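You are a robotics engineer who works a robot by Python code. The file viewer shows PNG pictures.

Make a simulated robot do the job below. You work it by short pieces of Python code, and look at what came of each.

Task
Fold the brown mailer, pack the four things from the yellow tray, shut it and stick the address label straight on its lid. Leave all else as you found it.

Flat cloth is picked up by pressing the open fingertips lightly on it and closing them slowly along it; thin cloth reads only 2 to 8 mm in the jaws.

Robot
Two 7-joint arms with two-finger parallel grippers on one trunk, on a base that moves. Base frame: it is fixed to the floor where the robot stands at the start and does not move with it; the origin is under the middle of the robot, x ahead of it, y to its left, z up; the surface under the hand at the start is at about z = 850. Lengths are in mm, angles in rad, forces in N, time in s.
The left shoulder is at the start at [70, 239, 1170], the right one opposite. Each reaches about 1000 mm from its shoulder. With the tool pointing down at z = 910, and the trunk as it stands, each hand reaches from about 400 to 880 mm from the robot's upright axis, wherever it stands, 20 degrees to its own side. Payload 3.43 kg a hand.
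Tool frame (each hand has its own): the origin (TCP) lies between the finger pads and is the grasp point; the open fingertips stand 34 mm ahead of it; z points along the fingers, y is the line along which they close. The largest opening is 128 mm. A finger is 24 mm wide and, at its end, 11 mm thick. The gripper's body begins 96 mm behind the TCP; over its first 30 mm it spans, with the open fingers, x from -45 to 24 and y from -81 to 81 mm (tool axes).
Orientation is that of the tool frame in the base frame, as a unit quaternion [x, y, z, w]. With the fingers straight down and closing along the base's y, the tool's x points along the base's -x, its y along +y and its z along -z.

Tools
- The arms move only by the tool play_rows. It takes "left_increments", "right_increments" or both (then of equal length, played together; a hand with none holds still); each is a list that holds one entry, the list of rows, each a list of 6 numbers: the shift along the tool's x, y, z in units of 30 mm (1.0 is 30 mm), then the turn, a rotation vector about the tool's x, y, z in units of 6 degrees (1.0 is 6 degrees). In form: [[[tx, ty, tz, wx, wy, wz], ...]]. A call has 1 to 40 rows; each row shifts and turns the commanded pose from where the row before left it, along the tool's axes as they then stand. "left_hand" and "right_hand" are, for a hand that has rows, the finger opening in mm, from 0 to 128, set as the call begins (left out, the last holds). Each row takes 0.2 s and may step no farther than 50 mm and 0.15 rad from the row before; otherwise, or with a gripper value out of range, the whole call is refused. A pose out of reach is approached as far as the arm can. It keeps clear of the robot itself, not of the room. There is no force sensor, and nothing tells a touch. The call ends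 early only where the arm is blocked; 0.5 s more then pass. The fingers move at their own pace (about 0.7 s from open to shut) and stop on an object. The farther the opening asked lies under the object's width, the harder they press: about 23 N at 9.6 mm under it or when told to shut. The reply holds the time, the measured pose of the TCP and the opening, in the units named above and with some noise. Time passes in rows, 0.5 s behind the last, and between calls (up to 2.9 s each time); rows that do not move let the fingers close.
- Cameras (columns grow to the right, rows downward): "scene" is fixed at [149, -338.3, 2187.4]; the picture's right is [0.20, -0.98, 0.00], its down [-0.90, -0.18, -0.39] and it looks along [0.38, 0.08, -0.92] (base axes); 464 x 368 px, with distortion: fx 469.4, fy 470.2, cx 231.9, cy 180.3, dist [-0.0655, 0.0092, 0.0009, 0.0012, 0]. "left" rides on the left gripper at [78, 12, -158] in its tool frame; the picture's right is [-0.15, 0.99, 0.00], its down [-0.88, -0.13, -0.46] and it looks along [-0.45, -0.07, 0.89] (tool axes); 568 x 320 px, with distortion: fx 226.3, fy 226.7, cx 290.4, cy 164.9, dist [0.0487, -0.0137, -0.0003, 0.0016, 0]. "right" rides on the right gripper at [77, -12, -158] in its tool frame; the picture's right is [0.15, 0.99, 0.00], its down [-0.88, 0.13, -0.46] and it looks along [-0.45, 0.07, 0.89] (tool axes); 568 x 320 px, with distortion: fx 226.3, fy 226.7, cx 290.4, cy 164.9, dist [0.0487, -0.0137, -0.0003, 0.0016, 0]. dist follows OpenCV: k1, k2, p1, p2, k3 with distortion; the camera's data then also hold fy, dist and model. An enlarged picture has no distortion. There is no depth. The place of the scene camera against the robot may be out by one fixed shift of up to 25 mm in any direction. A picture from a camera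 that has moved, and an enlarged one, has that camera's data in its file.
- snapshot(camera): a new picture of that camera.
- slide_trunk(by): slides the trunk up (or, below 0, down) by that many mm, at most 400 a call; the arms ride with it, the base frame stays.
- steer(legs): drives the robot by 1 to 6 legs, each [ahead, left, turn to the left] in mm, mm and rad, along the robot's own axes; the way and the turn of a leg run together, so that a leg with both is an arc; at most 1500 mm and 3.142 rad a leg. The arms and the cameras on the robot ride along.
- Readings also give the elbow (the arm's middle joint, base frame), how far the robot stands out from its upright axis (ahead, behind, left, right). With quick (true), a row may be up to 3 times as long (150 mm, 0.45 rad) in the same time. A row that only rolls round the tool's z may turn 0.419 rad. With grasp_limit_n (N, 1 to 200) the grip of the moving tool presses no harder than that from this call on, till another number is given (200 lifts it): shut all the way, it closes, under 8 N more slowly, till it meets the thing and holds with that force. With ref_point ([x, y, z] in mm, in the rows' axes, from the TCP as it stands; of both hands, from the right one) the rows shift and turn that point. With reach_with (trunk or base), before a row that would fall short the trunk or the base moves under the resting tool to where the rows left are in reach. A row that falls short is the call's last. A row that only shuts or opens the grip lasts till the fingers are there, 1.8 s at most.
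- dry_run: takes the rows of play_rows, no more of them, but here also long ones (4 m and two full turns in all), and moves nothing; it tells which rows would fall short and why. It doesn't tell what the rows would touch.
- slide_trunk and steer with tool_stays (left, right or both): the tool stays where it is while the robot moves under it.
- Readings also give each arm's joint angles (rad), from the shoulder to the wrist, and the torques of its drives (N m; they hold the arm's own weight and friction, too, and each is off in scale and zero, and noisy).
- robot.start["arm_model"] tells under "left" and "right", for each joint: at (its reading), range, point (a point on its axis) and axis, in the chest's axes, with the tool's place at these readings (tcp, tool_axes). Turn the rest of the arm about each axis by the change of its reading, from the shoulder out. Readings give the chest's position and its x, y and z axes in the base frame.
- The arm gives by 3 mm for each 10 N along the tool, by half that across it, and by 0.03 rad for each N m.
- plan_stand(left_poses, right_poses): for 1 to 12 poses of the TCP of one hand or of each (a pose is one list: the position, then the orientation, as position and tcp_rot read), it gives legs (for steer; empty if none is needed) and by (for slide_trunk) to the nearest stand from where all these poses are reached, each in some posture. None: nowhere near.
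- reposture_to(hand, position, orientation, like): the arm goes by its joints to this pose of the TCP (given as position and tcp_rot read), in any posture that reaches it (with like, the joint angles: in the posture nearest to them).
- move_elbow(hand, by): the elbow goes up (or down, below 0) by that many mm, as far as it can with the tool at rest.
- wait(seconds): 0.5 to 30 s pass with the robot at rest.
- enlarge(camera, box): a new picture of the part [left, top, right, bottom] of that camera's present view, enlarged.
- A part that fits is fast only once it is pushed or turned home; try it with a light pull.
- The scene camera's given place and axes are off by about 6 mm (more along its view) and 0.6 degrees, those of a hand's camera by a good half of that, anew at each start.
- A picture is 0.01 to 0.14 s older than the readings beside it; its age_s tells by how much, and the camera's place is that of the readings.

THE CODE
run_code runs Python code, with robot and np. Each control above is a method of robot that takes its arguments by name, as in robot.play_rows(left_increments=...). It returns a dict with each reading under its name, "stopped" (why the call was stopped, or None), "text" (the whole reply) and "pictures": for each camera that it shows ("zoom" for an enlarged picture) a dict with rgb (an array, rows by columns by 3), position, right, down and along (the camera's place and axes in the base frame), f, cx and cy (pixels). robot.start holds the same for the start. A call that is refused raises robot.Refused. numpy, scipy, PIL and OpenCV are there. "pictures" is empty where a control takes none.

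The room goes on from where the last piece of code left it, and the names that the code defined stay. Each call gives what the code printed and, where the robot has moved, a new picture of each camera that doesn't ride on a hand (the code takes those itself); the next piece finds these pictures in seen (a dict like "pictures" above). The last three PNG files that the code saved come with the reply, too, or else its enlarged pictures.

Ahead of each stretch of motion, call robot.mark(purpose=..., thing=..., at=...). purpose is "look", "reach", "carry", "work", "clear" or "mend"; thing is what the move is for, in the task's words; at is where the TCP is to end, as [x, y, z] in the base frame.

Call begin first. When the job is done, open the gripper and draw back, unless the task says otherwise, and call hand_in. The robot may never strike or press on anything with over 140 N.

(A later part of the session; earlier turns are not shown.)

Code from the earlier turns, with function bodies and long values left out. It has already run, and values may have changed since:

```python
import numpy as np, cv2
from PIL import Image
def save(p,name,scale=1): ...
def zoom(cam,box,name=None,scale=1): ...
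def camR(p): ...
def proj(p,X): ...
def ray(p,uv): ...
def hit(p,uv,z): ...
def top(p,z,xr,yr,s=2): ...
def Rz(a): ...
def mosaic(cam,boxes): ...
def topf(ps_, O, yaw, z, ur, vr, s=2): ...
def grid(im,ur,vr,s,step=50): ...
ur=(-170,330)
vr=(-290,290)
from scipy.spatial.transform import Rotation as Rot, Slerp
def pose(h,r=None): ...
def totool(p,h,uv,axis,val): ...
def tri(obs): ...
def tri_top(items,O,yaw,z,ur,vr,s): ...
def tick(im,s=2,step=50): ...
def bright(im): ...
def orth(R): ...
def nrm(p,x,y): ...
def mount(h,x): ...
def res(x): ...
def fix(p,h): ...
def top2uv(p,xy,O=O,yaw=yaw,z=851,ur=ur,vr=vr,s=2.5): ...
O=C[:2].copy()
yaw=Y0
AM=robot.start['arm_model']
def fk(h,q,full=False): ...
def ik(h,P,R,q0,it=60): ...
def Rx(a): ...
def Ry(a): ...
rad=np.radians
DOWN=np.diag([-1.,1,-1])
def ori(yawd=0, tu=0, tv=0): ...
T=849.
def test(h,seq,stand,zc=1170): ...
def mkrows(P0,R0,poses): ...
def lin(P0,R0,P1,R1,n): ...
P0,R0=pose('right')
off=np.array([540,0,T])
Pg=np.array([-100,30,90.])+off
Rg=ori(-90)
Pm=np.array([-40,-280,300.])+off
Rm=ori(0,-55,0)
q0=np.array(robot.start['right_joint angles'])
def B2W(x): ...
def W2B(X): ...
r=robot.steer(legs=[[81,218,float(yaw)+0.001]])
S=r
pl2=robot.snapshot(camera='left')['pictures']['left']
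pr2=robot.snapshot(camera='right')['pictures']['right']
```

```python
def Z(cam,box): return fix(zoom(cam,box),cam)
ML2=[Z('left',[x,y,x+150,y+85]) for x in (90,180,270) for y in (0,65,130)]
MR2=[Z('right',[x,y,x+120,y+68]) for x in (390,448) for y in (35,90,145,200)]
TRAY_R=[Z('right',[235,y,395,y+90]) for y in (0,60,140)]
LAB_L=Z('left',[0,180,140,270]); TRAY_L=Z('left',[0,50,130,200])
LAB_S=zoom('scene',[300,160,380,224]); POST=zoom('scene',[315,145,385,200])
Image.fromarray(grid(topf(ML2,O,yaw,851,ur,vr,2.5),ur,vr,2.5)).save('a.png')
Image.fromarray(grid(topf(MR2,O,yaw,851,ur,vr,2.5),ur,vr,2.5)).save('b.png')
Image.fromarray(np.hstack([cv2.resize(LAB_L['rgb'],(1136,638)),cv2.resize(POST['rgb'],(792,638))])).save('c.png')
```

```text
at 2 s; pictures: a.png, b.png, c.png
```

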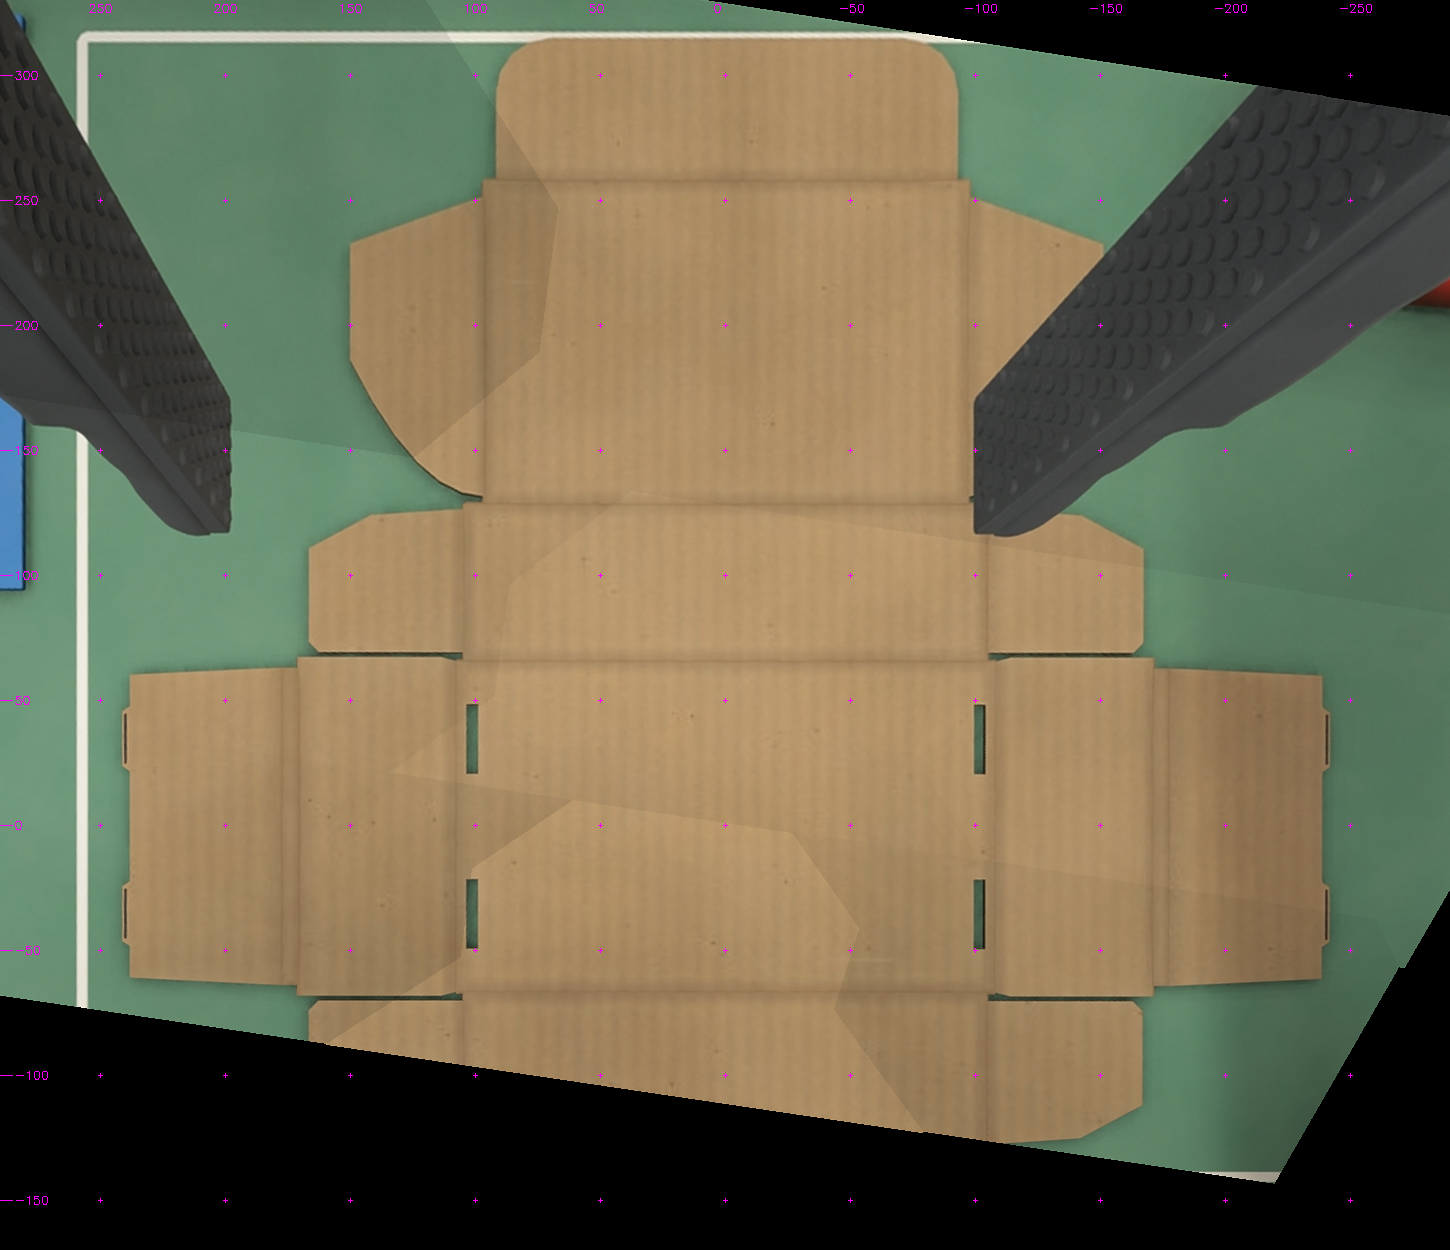

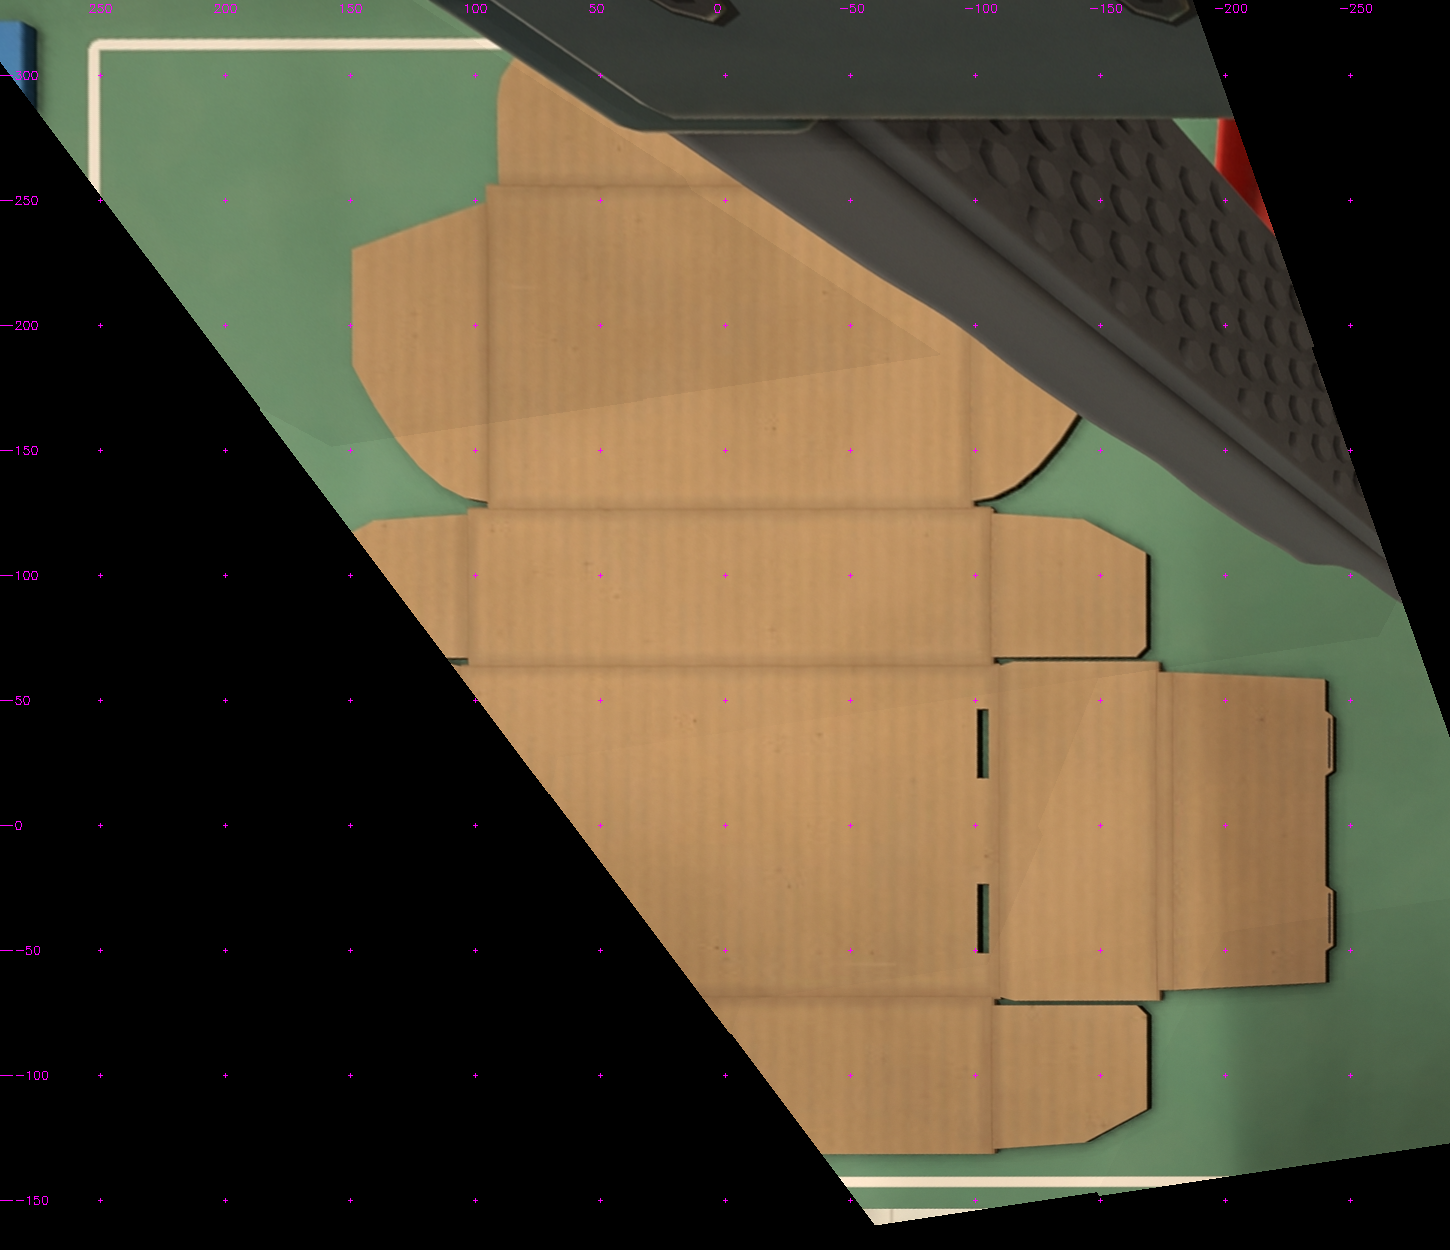

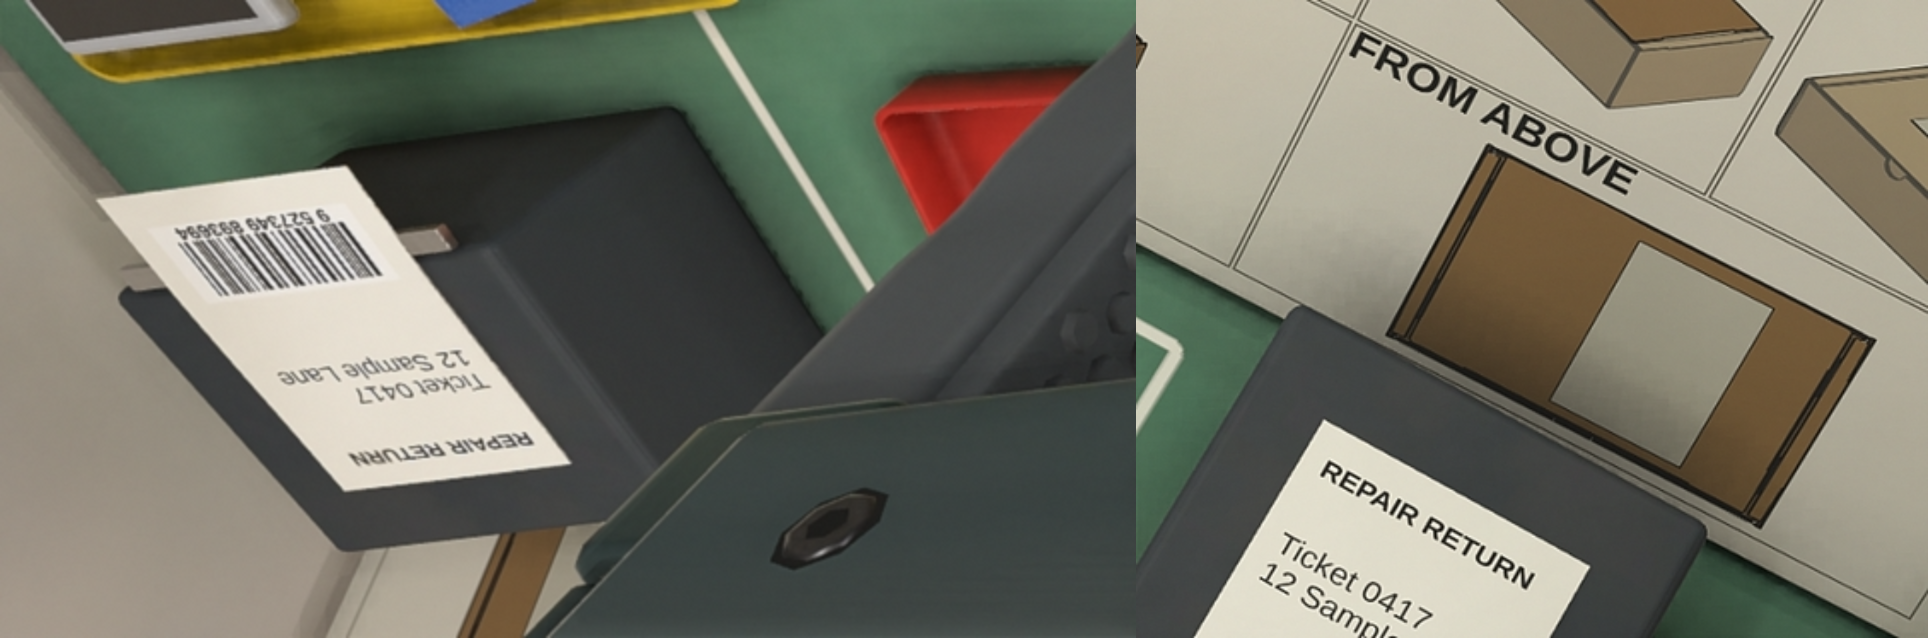

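```python
CMD={h:pose(h) for h in ('left','right')}
def mk(pt,R,ref=(0,0,34)):
    """TCP pose (world) that puts the tool point ref at pt (box frame), tool axes R (box frame)"""
    Rw=Rz(yaw)@R; return B2W(pt)-Rw@np.array(ref,float),Rw
def mid(a,b,s):
    return a[0]+(b[0]-a[0])*s, a[1]@Rot.from_rotvec(Rot.from_matrix(a[1].T@b[1]).as_rotvec()*s).as_matrix()
def dist(a,b,v,w): return max(np.linalg.norm(a[0]-b[0])/v, np.linalg.norm(Rot.from_matrix(a[1].T@b[1]).as_rotvec())/w)
def path(start,wps,v=45,w=0.135,rnd=25,ease=True,n=None):
    """wps: poses or (pose, speed) ; corners rounded by rnd mm; returns one pose per row"""
    pts=[start]; vs=[]
    for x in wps:
        if isinstance(x[0],tuple): pts.append(x[0]); vs.append(x[1])
        else: pts.append(x); vs.append(v)
    D=[pts[0]]; V=[]
    for i in range(1,len(pts)):
        a,b=pts[i-1],pts[i]
        if i<len(pts)-1 and rnd>0:
            c=pts[i+1]; la=max(np.linalg.norm(b[0]-a[0]),1e-6); lc=max(np.linalg.norm(c[0]-b[0]),1e-6)
            p0=mid(b,a,min(0.45,rnd/la)); p1=mid(b,c,min(0.45,rnd/lc))
            D.append(p0); V.append(vs[i-1])
            for s in np.linspace(0,1,7)[1:]:
                D.append(mid(mid(p0,b,s),mid(b,p1,s),s)); V.append(vs[i-1]+(vs[i]-vs[i-1])*s)
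        else: D.append(b); V.append(vs[i-1])
    tt=np.r_[0,np.cumsum([dist(D[i],D[i+1],V[i],w)+1e-9 for i in range(len(V))])]
    e=min(1.2,tt[-1]/2) if ease else 0
    N=max(1,int(np.ceil(tt[-1]+e)),n or 0)
    out=[]
    for k in range(1,N+1):
        x=k/N*(tt[-1]+e)
        if e==0: s=x
        elif x<e: s=x*x/(2*e)
        elif x>tt[-1]: s=tt[-1]-(tt[-1]+e-x)**2/(2*e)
        else: s=x-e/2
        i=min(np.searchsorted(tt,s,'right')-1,len(V)-1)
        out.append(mid(D[i],D[i+1],min(1,(s-tt[i])/(tt[i+1]-tt[i]))))
    return out
def report(r):
    for h in ('left','right'):
        P,R=pose(h,r); c=CMD[h]
        print(h,'tip',W2B(P+34*R[:,2]).round(1),'meas-cmd',(Rz(-yaw)@(P-c[0])).round(1),(Rz(-yaw)@Rot.from_matrix(R@c[1].T).as_rotvec()).round(3),'w',r[h+'_width'],'q',r[h+'_joint angles'],'tq',r[h+'_joint torques'],'elbow',W2B(r[h+'_elbow']).round())
    print('t',r['time_s'],'stopped',r['stopped'],'chest z',r['chest position'][2])
def args(L,R_):
    n=max(len(L or []),len(R_ or [])); kw={}
    for h,p in (('left',L),('right',R_)):
        if p: kw[h+'_increments']=[mkrows(*CMD[h],list(p)+[p[-1]]*(n-len(p)))]
    return kw
def dry(L=None,R=None):
    r=robot.dry_run(**args(L,R)); print('dry:',r['text']); return 'would fall short' not in r['text']
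def play(L=None,R=None,lw=None,rw=None,quiet=False,**kw):
    global S
    a=args(L,R)
    if lw is not None: a['left_hand']=lw
    if rw is not None: a['right_hand']=rw
    r=robot.play_rows(**a,**kw); S=r
    if L: CMD['left']=L[-1]
    if R: CMD['right']=R[-1]
    if not quiet or r['stopped']: report(r)
    if r['stopped']: print(r['text']); raise RuntimeError('stopped')
    return r
def mark(p,thing,ps): robot.mark(purpose=p,thing=thing,at=[round(float(x)) for x in ps[0]])
RH=ori(90,0,25); refH=(-11,0,34)
hold=mk([0,203,2-5],RH,refH)
L=path(CMD['left'],[mk([0,203,70],RH,refH),(mk([0,203,12],RH,refH),30),(hold,7)])
print(len(L))
if dry(L=L):
    mark('reach','brown mailer',hold); play(L=L,lw=90)
    save(robot.snapshot(camera='left')['pictures']['left'],'l.png',2)
```

```text
18
dry: every row is in reach
left tip [  0.8 194.7   9.6] meas-cmd [0.9 1.6 7.9] [ 0.001  0.001 -0.005] w 89.4 q [1.388, 0.983, -1.522, 2.011, -1.47, 1.148, -0.599] tq [13.5, -0.39, 3.82, -1.62, -0.62, 0.22, 0.14] elbow [-202.  580.  277.]
right tip [  -5.7 -486.8  239.8] meas-cmd [-2.   0.7  0.4] [ 0.002 -0.002 -0.002] w 128.0 q [1.635, -0.192, 1.129, 1.719, 1.433, 2.009, 1.569] tq [24.86, -0.14, -11.53, -1.59, -0.19, 0.26, 0.1] elbow [ -41. -186.  366.]
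t 6.0 stopped None chest z 1173.3
at 6 s; pictures: scene, l.png
```

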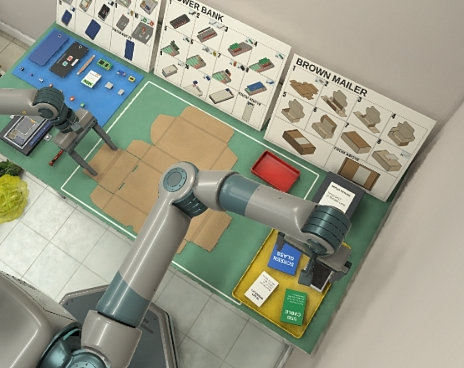

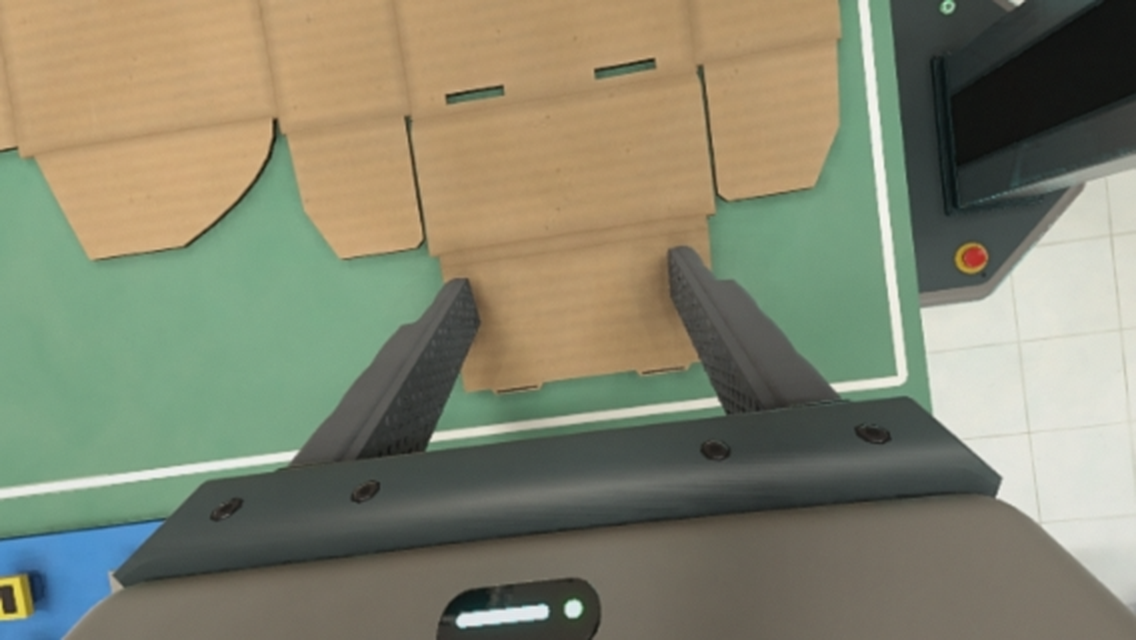

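```python
ML3=[Z('left',[x,y,x+200,y+112]) for x in (20,150,280) for y in (0,90)]
ur3=(-170,270); vr3=(60,290)
Image.fromarray(grid(topf(ML3,O,yaw,851,ur3,vr3,2.5),ur3,vr3,2.5)).save('a.png')
print(ML3[0]['position'],ML2[0]['position'], W2B(ML3[0]['tool'][0]+ML3[0]['tool'][1]@np.array([-11,0,34])))
```

```text
[ 683.37176181  204.10022767 1065.21633815] [ 620.60317226   94.98222135 1300.02430944] [  2.05614345 206.24596324   4.55184806]
at 6 s; pictures: a.png
```

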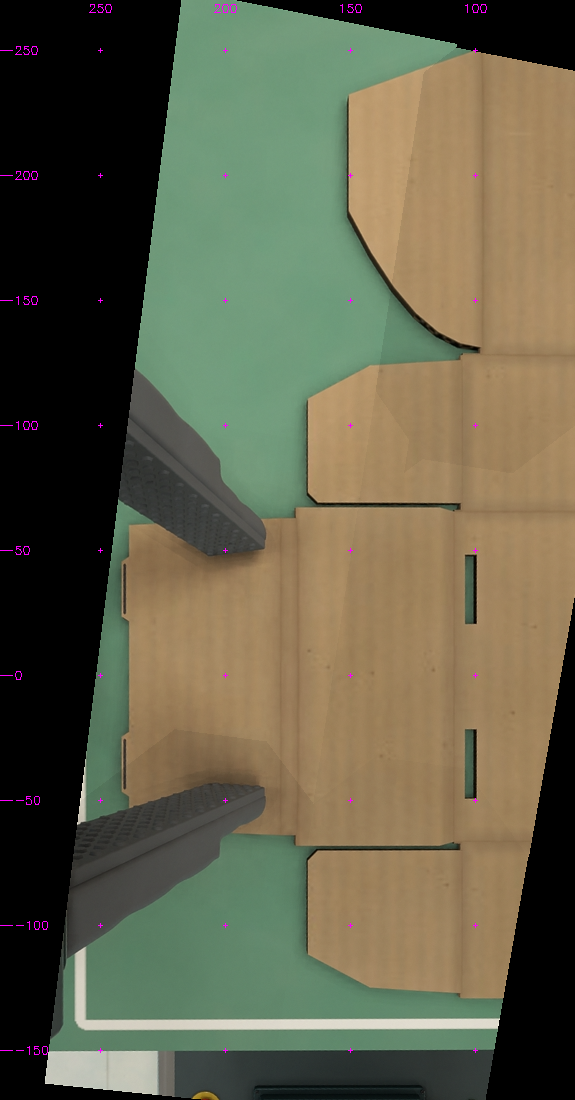

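```python
a=zoom('left',[205,130,265,170])['rgb']; b=zoom('left',[315,115,375,155])['rgb']
Image.fromarray(bright(np.hstack([a,b]))).resize((1704,int(a.shape[0]*1.5)),Image.LANCZOS).save('a.png')
c=zoom('scene',[75,130,135,180])['rgb']
Image.fromarray(bright(c)).resize((1392,int(c.shape[0]*3)),Image.LANCZOS).save('b.png')
a=zoom('right',[180,110,240,150])['rgb']; b=zoom('right',[345,135,405,175])['rgb']
Image.fromarray(bright(np.hstack([a,b]))).resize((1704,int(a.shape[0]*1.5)),Image.LANCZOS).save('c.png')
```

```text
at 6 s; pictures: a.png, b.png, c.png
```

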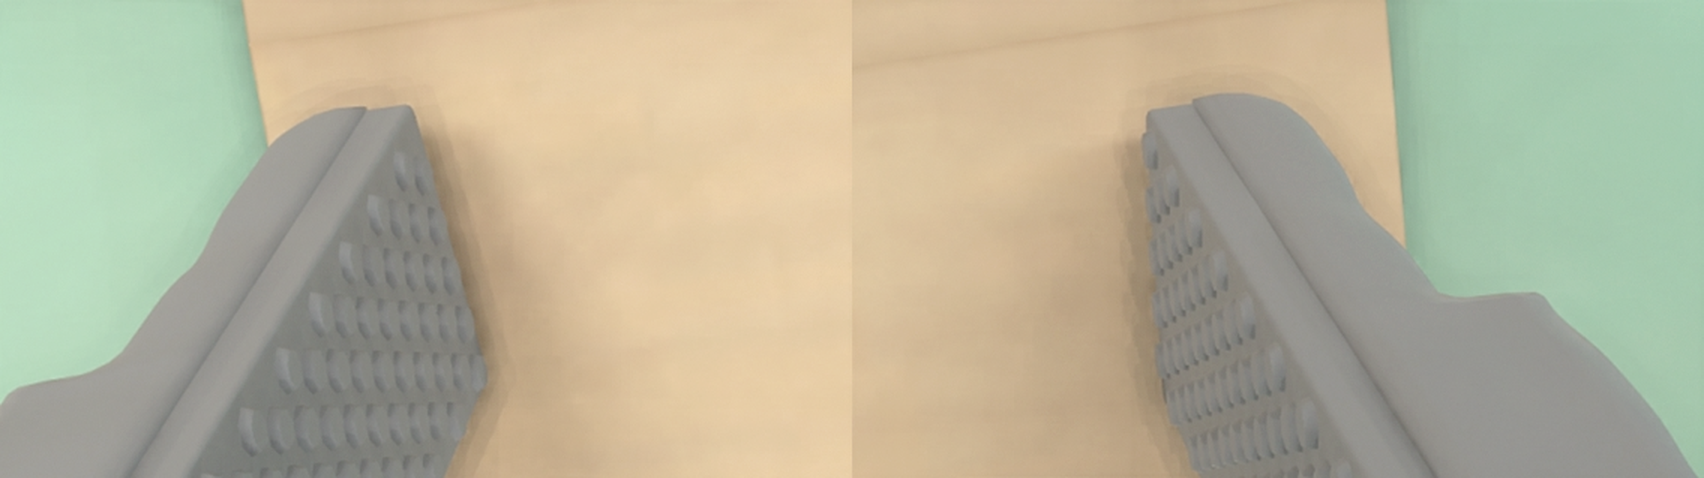

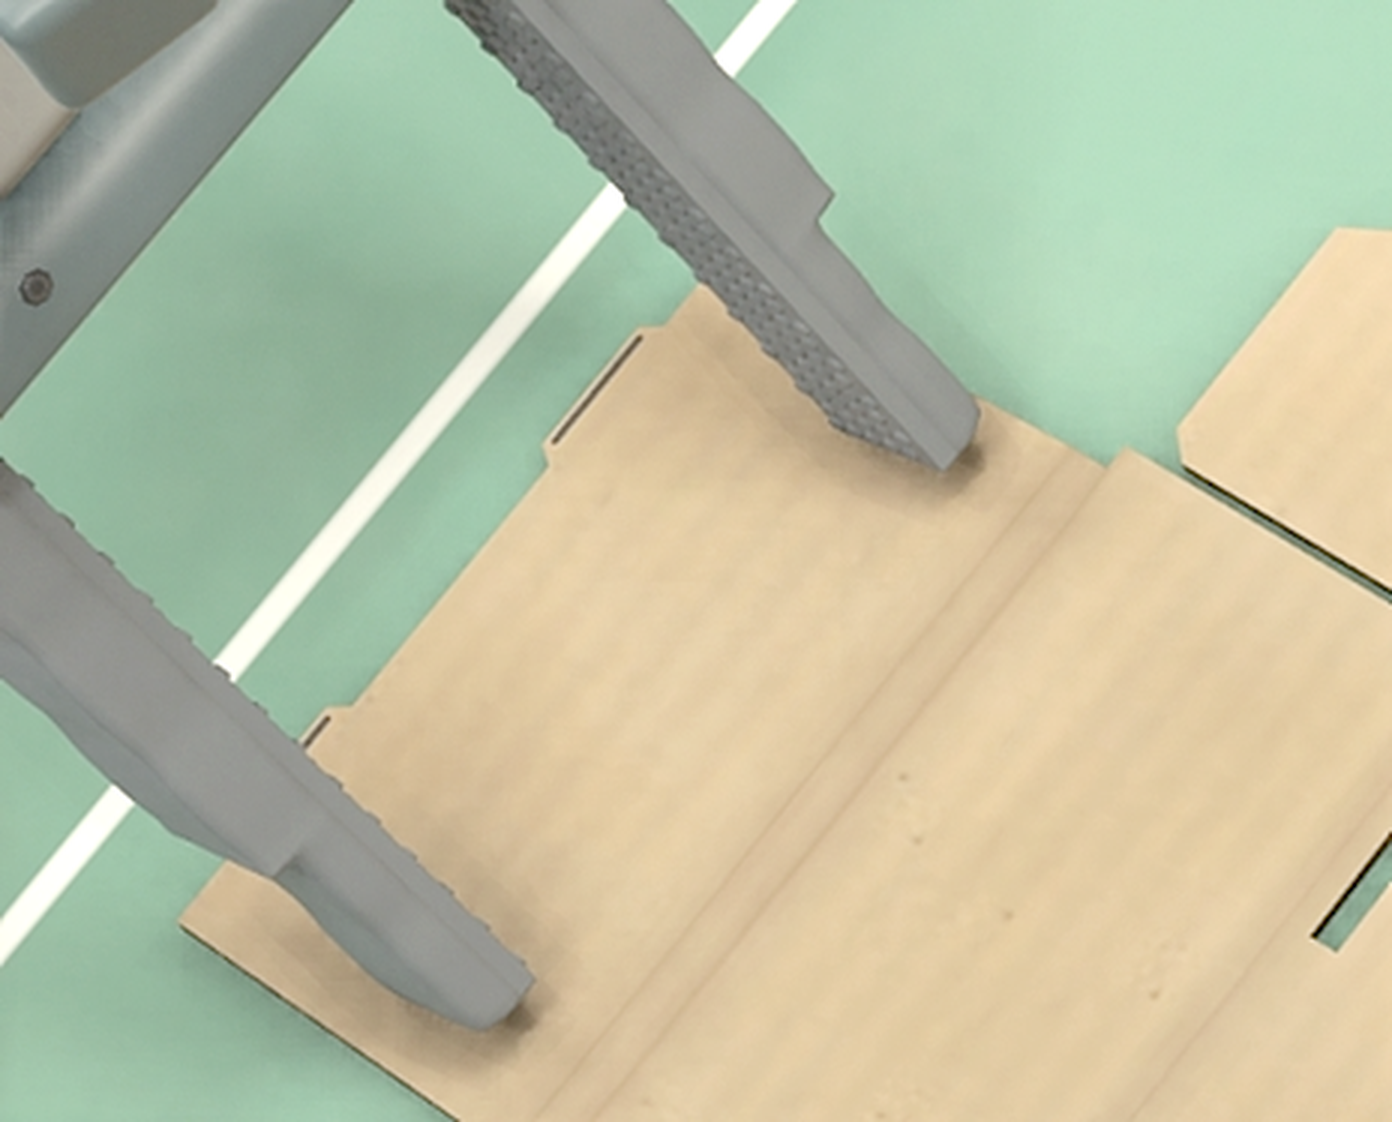

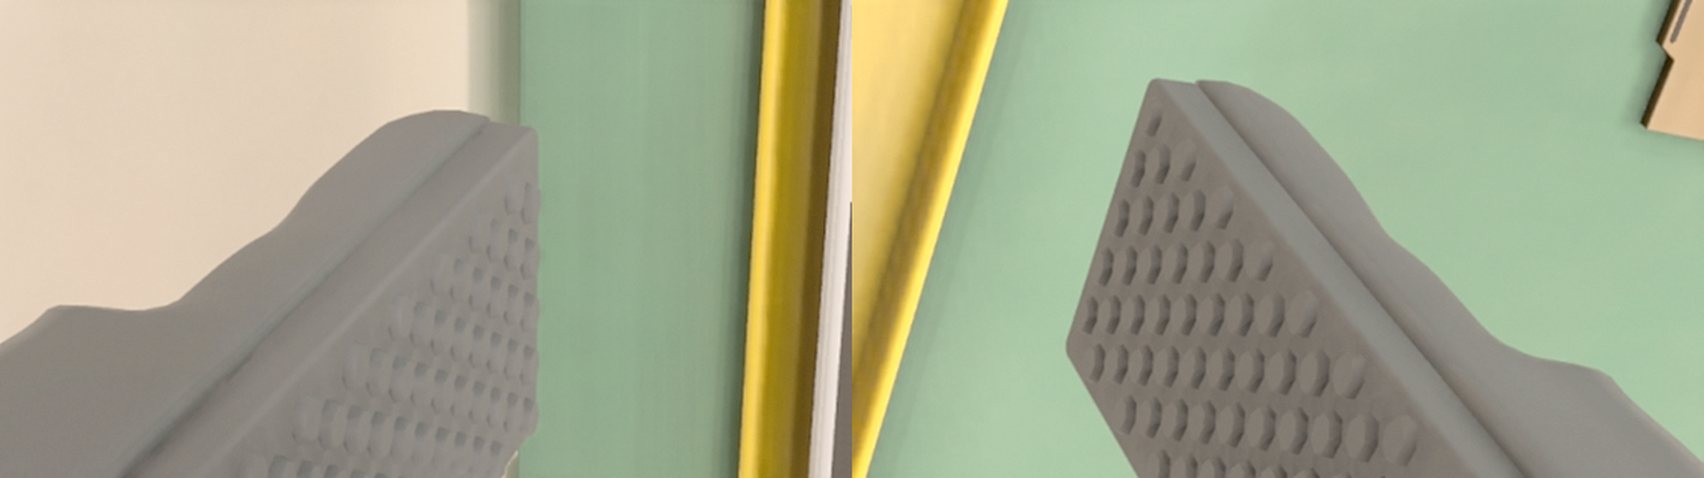

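```python
T=850.5
def chest(r=None):
    r=r or S; return np.array(r['chest position']),orth(np.array(r['chest axes']).T)
def ikw(h,ps,seed):
    c,Rc=chest(); return ik(h,Rc.T@(ps[0]-c),Rc.T@ps[1],seed)
RA=ori(-90,-1.8,0); refA=(0,-64,34)
pre=mk([-136,45,70],RA,refA)
q1,e,er=ikw('right',pre,[1.4,0.35,-1.35,2.0,-1.6,1.7,0.1]); print(q1.round(2),e,er)
mark('reach','brown mailer',pre)
try:
    r=robot.reposture_to(hand='right',position=pre[0].tolist(),orientation=Rot.from_matrix(pre[1]).as_quat().tolist(),like=q1.tolist())
    S=r; CMD['right']=pre; report(r); print(r['text'][:200])
    save(robot.snapshot(camera='right')['pictures']['right'],'r.png',2)
except robot.Refused as ex: print('refused',ex)
```

```text
[ 1.49  0.2  -1.43  1.99 -1.62  1.72  0.21] 0.007448157344988774 2.725308618968018e-05
left tip [ -2.6 191.8  10.2] meas-cmd [-2.7 -0.8  9.8] [-0.015 -0.008 -0.008] w 89.7 q [1.389, 0.983, -1.517, 2.026, -1.468, 1.143, -0.592] tq [22.69, 2.88, 9.06, -1.95, -0.08, -0.3, 0.24] elbow [-200.  583.  277.]
right tip [-115.1 -567.8  282.7] meas-cmd [ -22.7 -598.1  200.6] [0.262 0.899 1.828] w 112.2 q [1.335, -0.089, 0.777, 1.658, 1.087, 1.845, 1.016] tq [21.22, 5.49, -2.43, 0.95, 3.2, -3.76, -0.61] elbow [ -41. -221.  242.]
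t 8.3 stopped stopped (right hand): the arm was blocked; the commanded pose is now the measured one chest z 1170.1
time_s: 8.3
left_position: [692.3, 198.7, 891.3]
left_tcp_rot: [-0.546, 0.807, -0.129, -0.183]
left_width: 89.7
left_joint angles: [1.389, 0.983, -1.517, 2.026, -1.468, 1.143, -0.592]
left_joint torqu
at 8 s; pictures: scene, r.png
```

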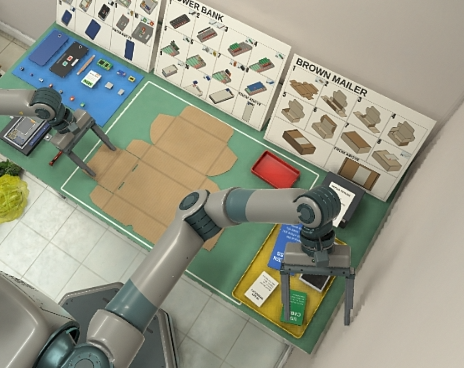

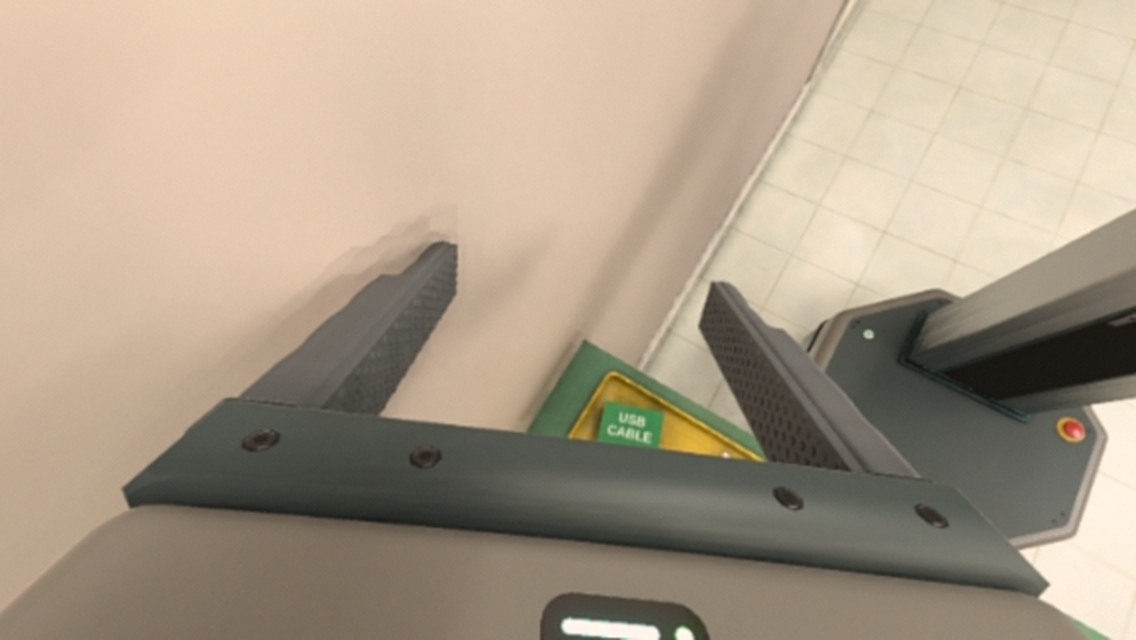

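```python
print(S['text'])
CMD['right']=pose('right')
def fkw(h,q):
    c,Rc=chest(); p,R,pts,_=fk(h,q,True); return (Rc@p+c,Rc@R),pts@Rc.T+c
q0=np.array(S['right_joint angles'])
qm=np.array([1.35,0.0,-0.3,2.0,0.0,1.6,0.5])
def jp(s): return (1-s)**2*q0+2*s*(1-s)*qm+s*s*q1
dP=CMD['right'][0]-fkw('right',q0)[0][0]; print(dP)
wp=[]
for s in np.linspace(0,1,17)[1:]:
    ps_,pts=fkw('right',jp(s)); ps_=(ps_[0]+dP*(1-s),ps_[1]); wp.append(ps_)
    tips=[W2B(ps_[0]+ps_[1]@np.array([0,y,34])) for y in (-75,75)]
    print(jp(s).round(2),W2B(ps_[0]).round(),'minv',round(min(t[1] for t in tips)),'elbow',W2B(pts[3]).round(),(Rz(-yaw)@ps_[1][:,2]).round(2))
wp[-1]=pre
Rr=path(CMD['right'],wp,v=48,w=0.145,rnd=0); print(len(Rr))
dry(R=Rr[:40])
```

```text
time_s: 8.3
left_position: [692.3, 198.7, 891.3]
left_tcp_rot: [-0.546, 0.807, -0.129, -0.183]
left_width: 89.7
left_joint angles: [1.389, 0.983, -1.517, 2.026, -1.468, 1.143, -0.592]
left_joint torques: [22.69, 2.88, 9.06, -1.95, -0.08, -0.3, 0.24]
left_elbow: [644.6, 620.8, 1127.8]
right_position: [329.7, -475.4, 1157.1]
right_tcp_rot: [0.003, 0.923, -0.107, -0.371]
right_width: 112.2
right_joint angles: [1.335, -0.089, 0.777, 1.658, 1.087, 1.845, 1.016]
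right_joint torques: [21.22, 5.49, -2.43, 0.95, 3.2, -3.76, -0.61]
right_elbow: [501.7, -186.3, 1092.2]
trunk travel left (down, up): [-648.0, 292.0]
robot x, y, heading: [120.6, 201.9, -0.373]
stands out: [632.0, 299.0, 655.0, 633.0]
chest position: [125.4, 206.1, 1170.1]
chest axes: [[0.931, -0.3651, -0.0012], [0.3651, 0.931, -0.0035], [0.0024, 0.0028, 1.0]]
stopped (right hand): the arm was blocked; the commanded pose is now the measured one
[ 5.72111448 -1.47794056 -1.82320862]
[ 1.34 -0.08  0.64  1.7   0.95  1.82  0.95] [-127. -535.  371.] minv -617 elbow [ -46. -219.  249.] [-0.65 -0.48 -0.59]
[ 1.34 -0.07  0.51  1.74  0.81  1.79  0.89] [-158. -502.  430.] minv -583 elbow [ -46. -221.  253.] [-0.73 -0.5  -0.48]
[ 1.34 -0.05  0.37  1.77  0.66  1.77  0.83] [-189. -456.  479.] minv -535 elbow [ -45. -222.  256.] [-0.8  -0.47 -0.37]
[ 1.35 -0.04  0.24  1.81  0.51  1.75  0.77] [-217. -399.  517.] minv -475 elbow [ -44. -224.  260.] [-0.86 -0.41 -0.29]
[ 1.36 -0.02  0.1   1.84  0.36  1.73  0.72] [-242. -334.  542.] minv -406 elbow [ -44. -226.  263.] [-0.92 -0.32 -0.24]
[ 1.36 -0.01 -0.04  1.87  0.2   1.71  0.66] [-262. -265.  551.] minv -330 elbow [ -43. -228.  266.] [-0.95 -0.21 -0.22]
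[ 1.37  0.01 -0.18  1.89  0.03  1.7   0.61] [-277. -194.  545.] minv -251 elbow [ -43. -231.  269.] [-0.97 -0.1  -0.24]
[ 1.38  0.03 -0.31  1.91 -0.13  1.69  0.56] [-285. -126.  524.] minv -174 elbow [ -43. -234.  272.] [-0.96  0.01 -0.29]
[ 1.39  0.04 -0.45  1.93 -0.31  1.69  0.51] [-286.  -63.  489.] minv -101 elbow [ -42. -238.  275.] [-0.92  0.11 -0.37]
[ 1.4   0.06 -0.59  1.95 -0.48  1.68  0.46] [-278.   -9.  443.] minv -37 elbow [ -42. -242.  277.] [-0.86  0.19 -0.48]
[ 1.41  0.08 -0.73  1.96 -0.66  1.68  0.41] [-262.   35.  388.] minv 16 elbow [ -42. -247.  279.] [-0.76  0.24 -0.6 ]
[ 1.43  0.1  -0.87  1.97 -0.85  1.69  0.37] [-238.   65.  328.] minv 55 elbow [ -42. -252.  282.] [-0.64  0.26 -0.72]
[ 1.44  0.13 -1.01  1.98 -1.03  1.69  0.33] [-206.   82.  266.] minv 78 elbow [ -42. -259.  284.] [-0.5   0.24 -0.83]
[ 1.45  0.15 -1.15  1.99 -1.23  1.7   0.29] [-167.   84.  205.] minv 84 elbow [ -43. -266.  286.] [-0.33  0.19 -0.92]
[ 1.47  0.17 -1.29  1.99 -1.42  1.71  0.25] [-123.   72.  150.] minv 74 elbow [ -43. -275.  289.] [-0.15  0.1  -0.98]
[ 1.49  0.2  -1.43  1.99 -1.62  1.72  0.21] [-76.  48. 103.] minv 48 elbow [ -44. -284.  291.] [ 0.03 -0.   -1.  ]
26
dry: every row is in reach
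at 8 s; pictures: scene
```

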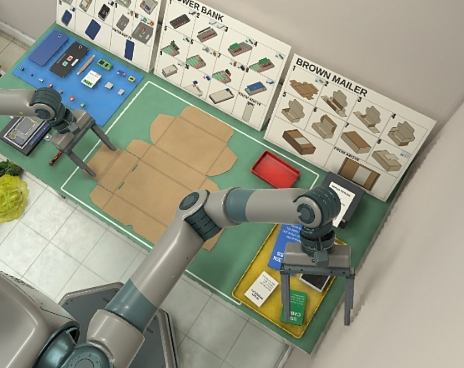

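```python
mark('mend','brown mailer',pre)
play(R=Rr,rw=128)
def snap(h,name=None,s=2):
    p=robot.snapshot(camera=h)['pictures'][h]
    if name: save(p,name,s)
    return fix(p,h)
snap('right','r.png'); snap('left','l.png');
```

```text
left tip [ -1.  195.3   8.9] meas-cmd [-1.   2.7  8.5] [-0.013 -0.001 -0.003] w 89.7 q [1.393, 0.984, -1.513, 2.021, -1.456, 1.148, -0.599] tq [22.47, 1.62, 9.66, -0.37, 0.06, -0.41, 0.17] elbow [-203.  585.  270.]
right tip [-62.1  43.1  61.4] meas-cmd [  9.8  -1.5 -10.6] [-0.01  -0.005 -0.007] w 128.0 q [1.489, 0.204, -1.436, 1.993, -1.634, 1.728, 0.215] tq [23.47, 0.65, 14.53, 0.26, -0.28, 0.18, 0.12] elbow [ -39. -289.  285.]
t 14.7 stopped None chest z 1167.2
at 15 s; pictures: scene, r.png, l.png
```

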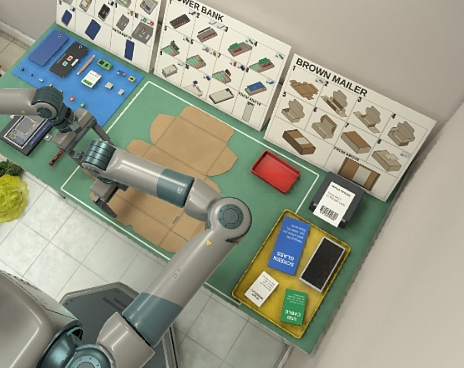

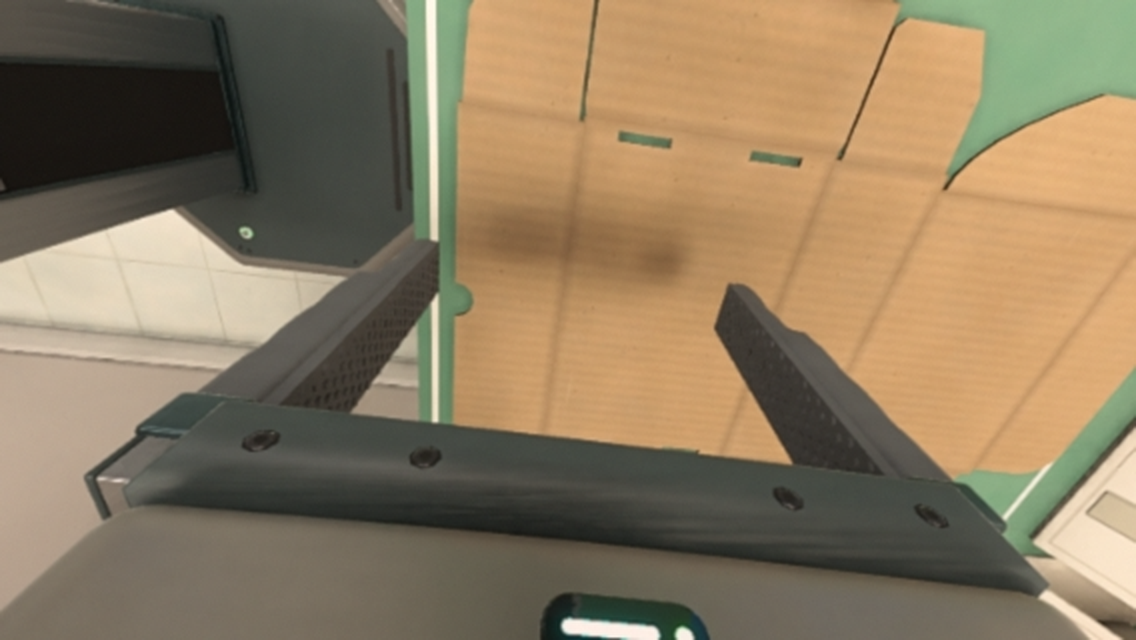

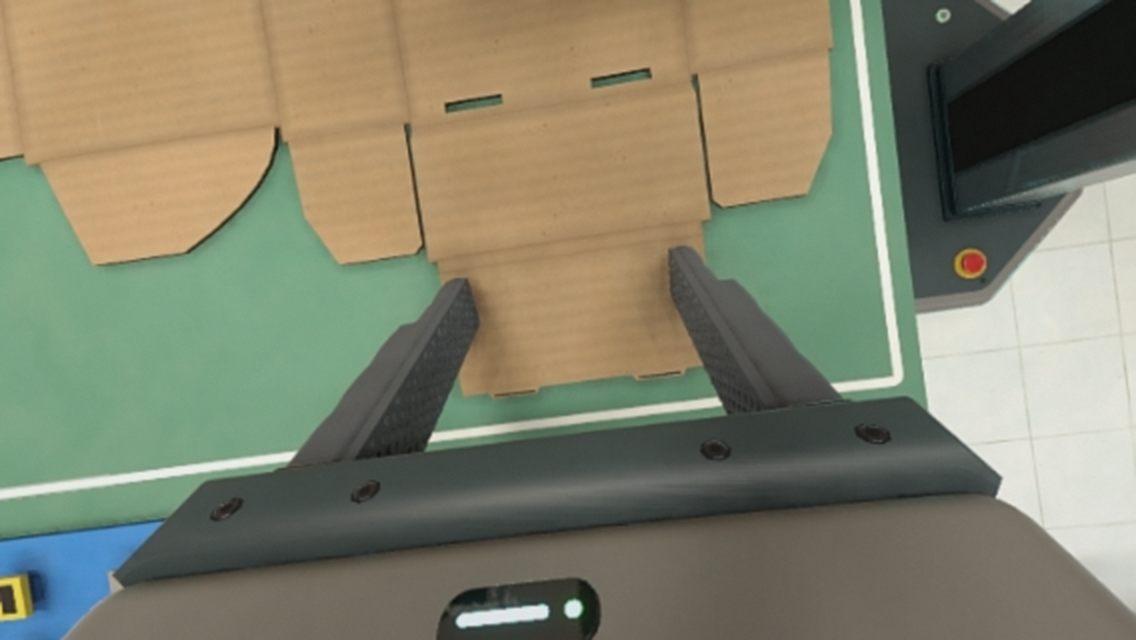

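```python
def est(h):
    a=pose(h); b=snap(h)['tool']; return mid(a,(b[0],orth(b[1])),0.5)
for h in ('left','right'):
    e_=est(h); print(h,W2B(e_[0]),W2B(pose(h)[0])); CMD[h]=e_
ML4=[Z('left',[x,y,x+200,y+112]) for x in (20,150,280) for y in (0,90)]
MR4=[Z('right',[x,y,x+200,y+112]) for x in (190,350) for y in (0,60,120)]
ur3=(-170,270); vr3=(-120,290)
Image.fromarray(np.hstack([grid(topf(M,O,yaw,852,ur3,vr3,2.5),ur3,vr3,2.5) for M in (ML4,MR4)])).save('a.png')
```

```text
left [ -0.49087941 210.21756278  39.33852857] [ -0.98032552 210.09737285  39.5       ]
right [-63.95046815  43.53840052  96.04830573] [-63.32669096  43.47909439  95.4       ]
at 15 s; pictures: none, as the robot has not moved
```

View /workdir/runs/start0/a.png

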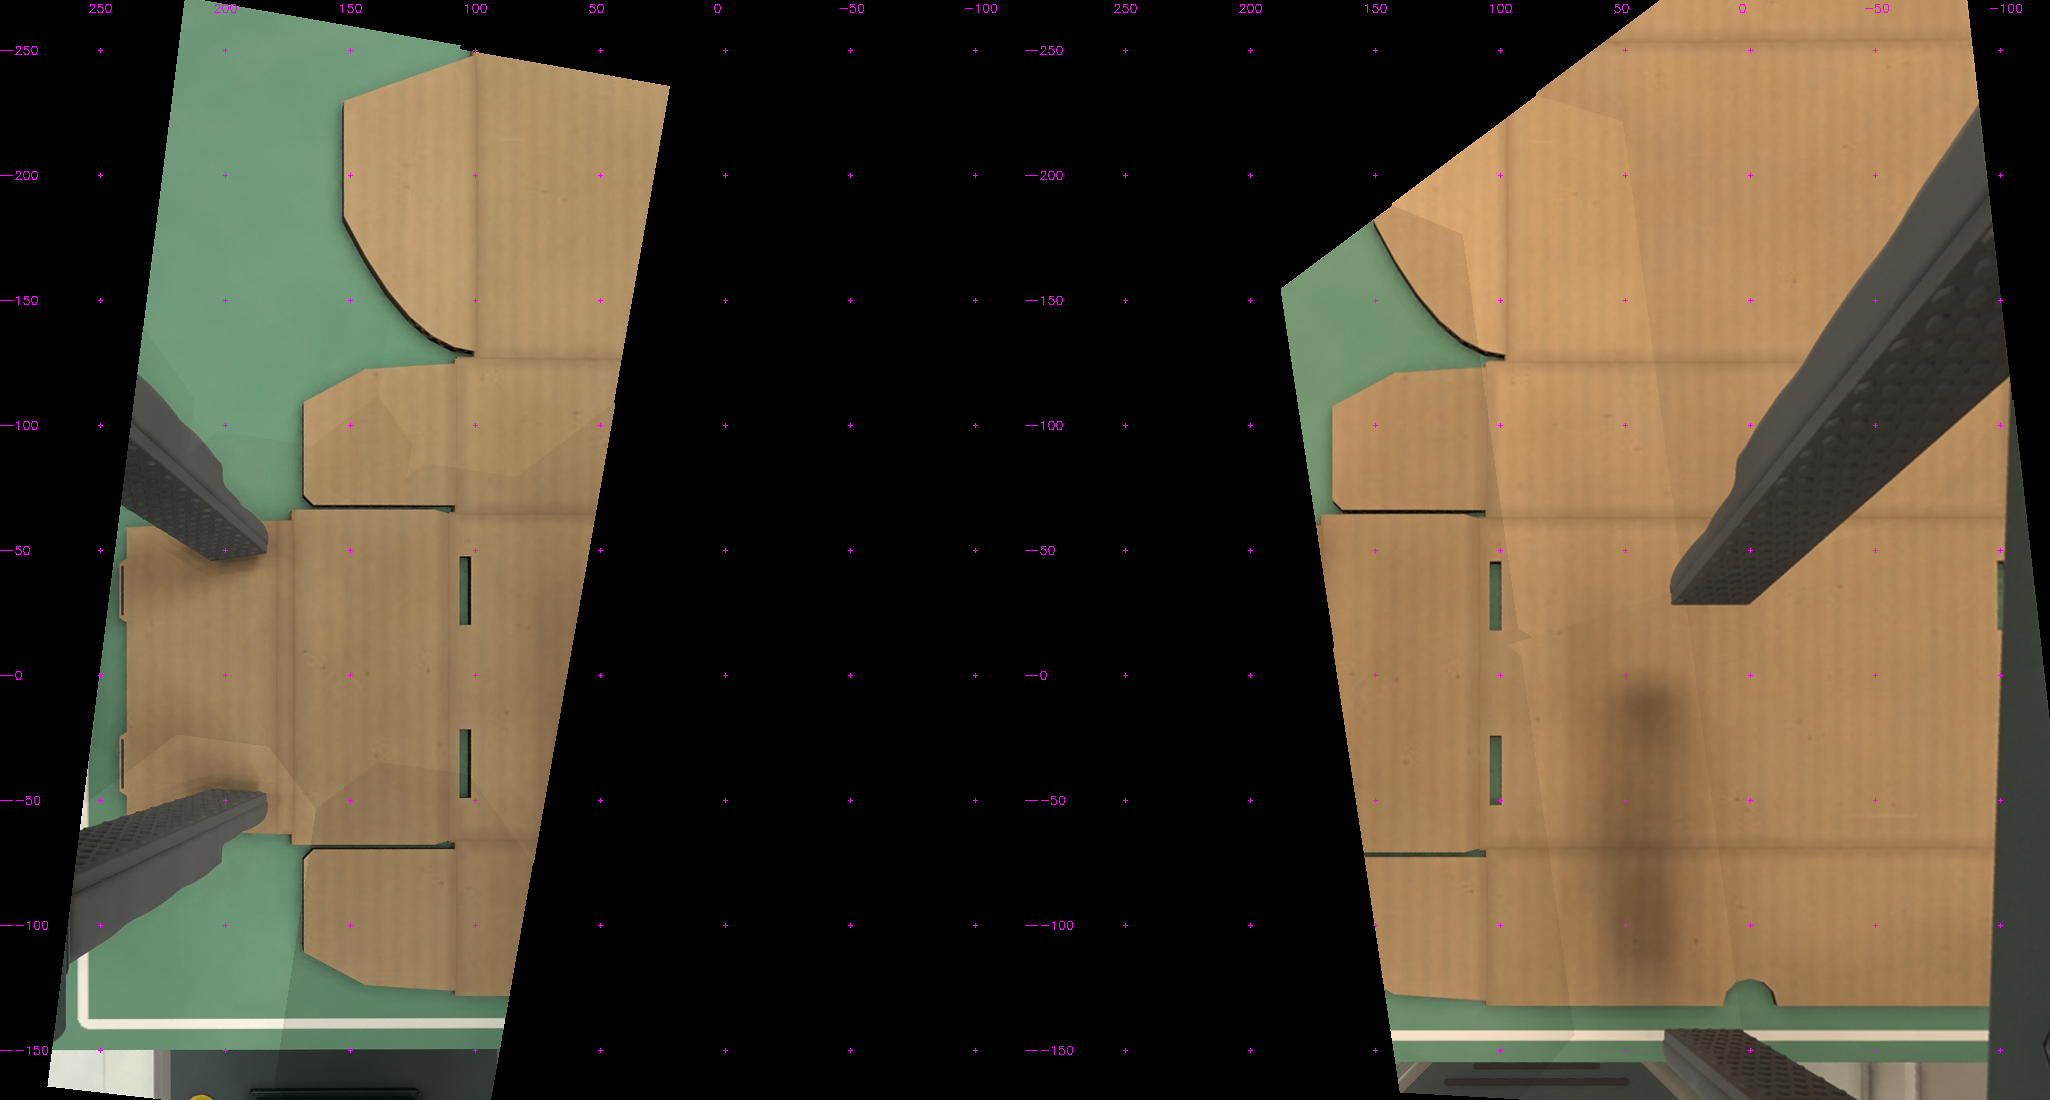

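```python
hold=mk([0,205,2-5.5],RH,refH)
p1=mk([-138,45,5],RA,refA)
Rr=path(CMD['right'],[mk([-138,45,30],RA,refA),(p1,14)],v=25)
L=path(CMD['left'],[hold],v=4,n=len(Rr))
mark('reach','brown mailer',p1)
play(L=L,R=Rr)
MR4=[Z('right',[x,y,x+120,y+68]) for x in (170,260) for y in (70,120)]
ur3=(-170,-40); vr3=(-20,120)
Image.fromarray(grid(topf(MR4,O,yaw,852,ur3,vr3,6),ur3,vr3,6,10)).save('a.png')
print(W2B(MR4[0]['tool'][0]+MR4[0]['tool'][1]@np.array(refA)),W2B(MR4[0]['position']))
```

```text
left tip [ -0.2 194.6   7.1] meas-cmd [-0.1 -0.4  5.9] [-0.002  0.001 -0.005] w 89.8 q [1.393, 0.976, -1.517, 2.018, -1.466, 1.154, -0.59] tq [18.3, 1.08, 7.17, -2.56, -0.79, -0.26, 0.11] elbow [-203.  584.  272.]
right tip [-73.6  44.6   3.6] meas-cmd [ 0.6 -0.3 -3.4] [-0.002  0.004  0.002] w 128.0 q [1.401, 0.209, -1.508, 2.011, -1.74, 1.676, 0.216] tq [22.69, -0.77, 12.55, 1.32, -0.51, 0.22, 0.06] elbow [ -45. -289.  248.]
t 16.2 stopped None chest z 1167.8
[-137.47333629   44.75766314    2.93863515] [-91.37027923 120.15798912 194.81206606]
at 16 s; pictures: scene, a.png
```

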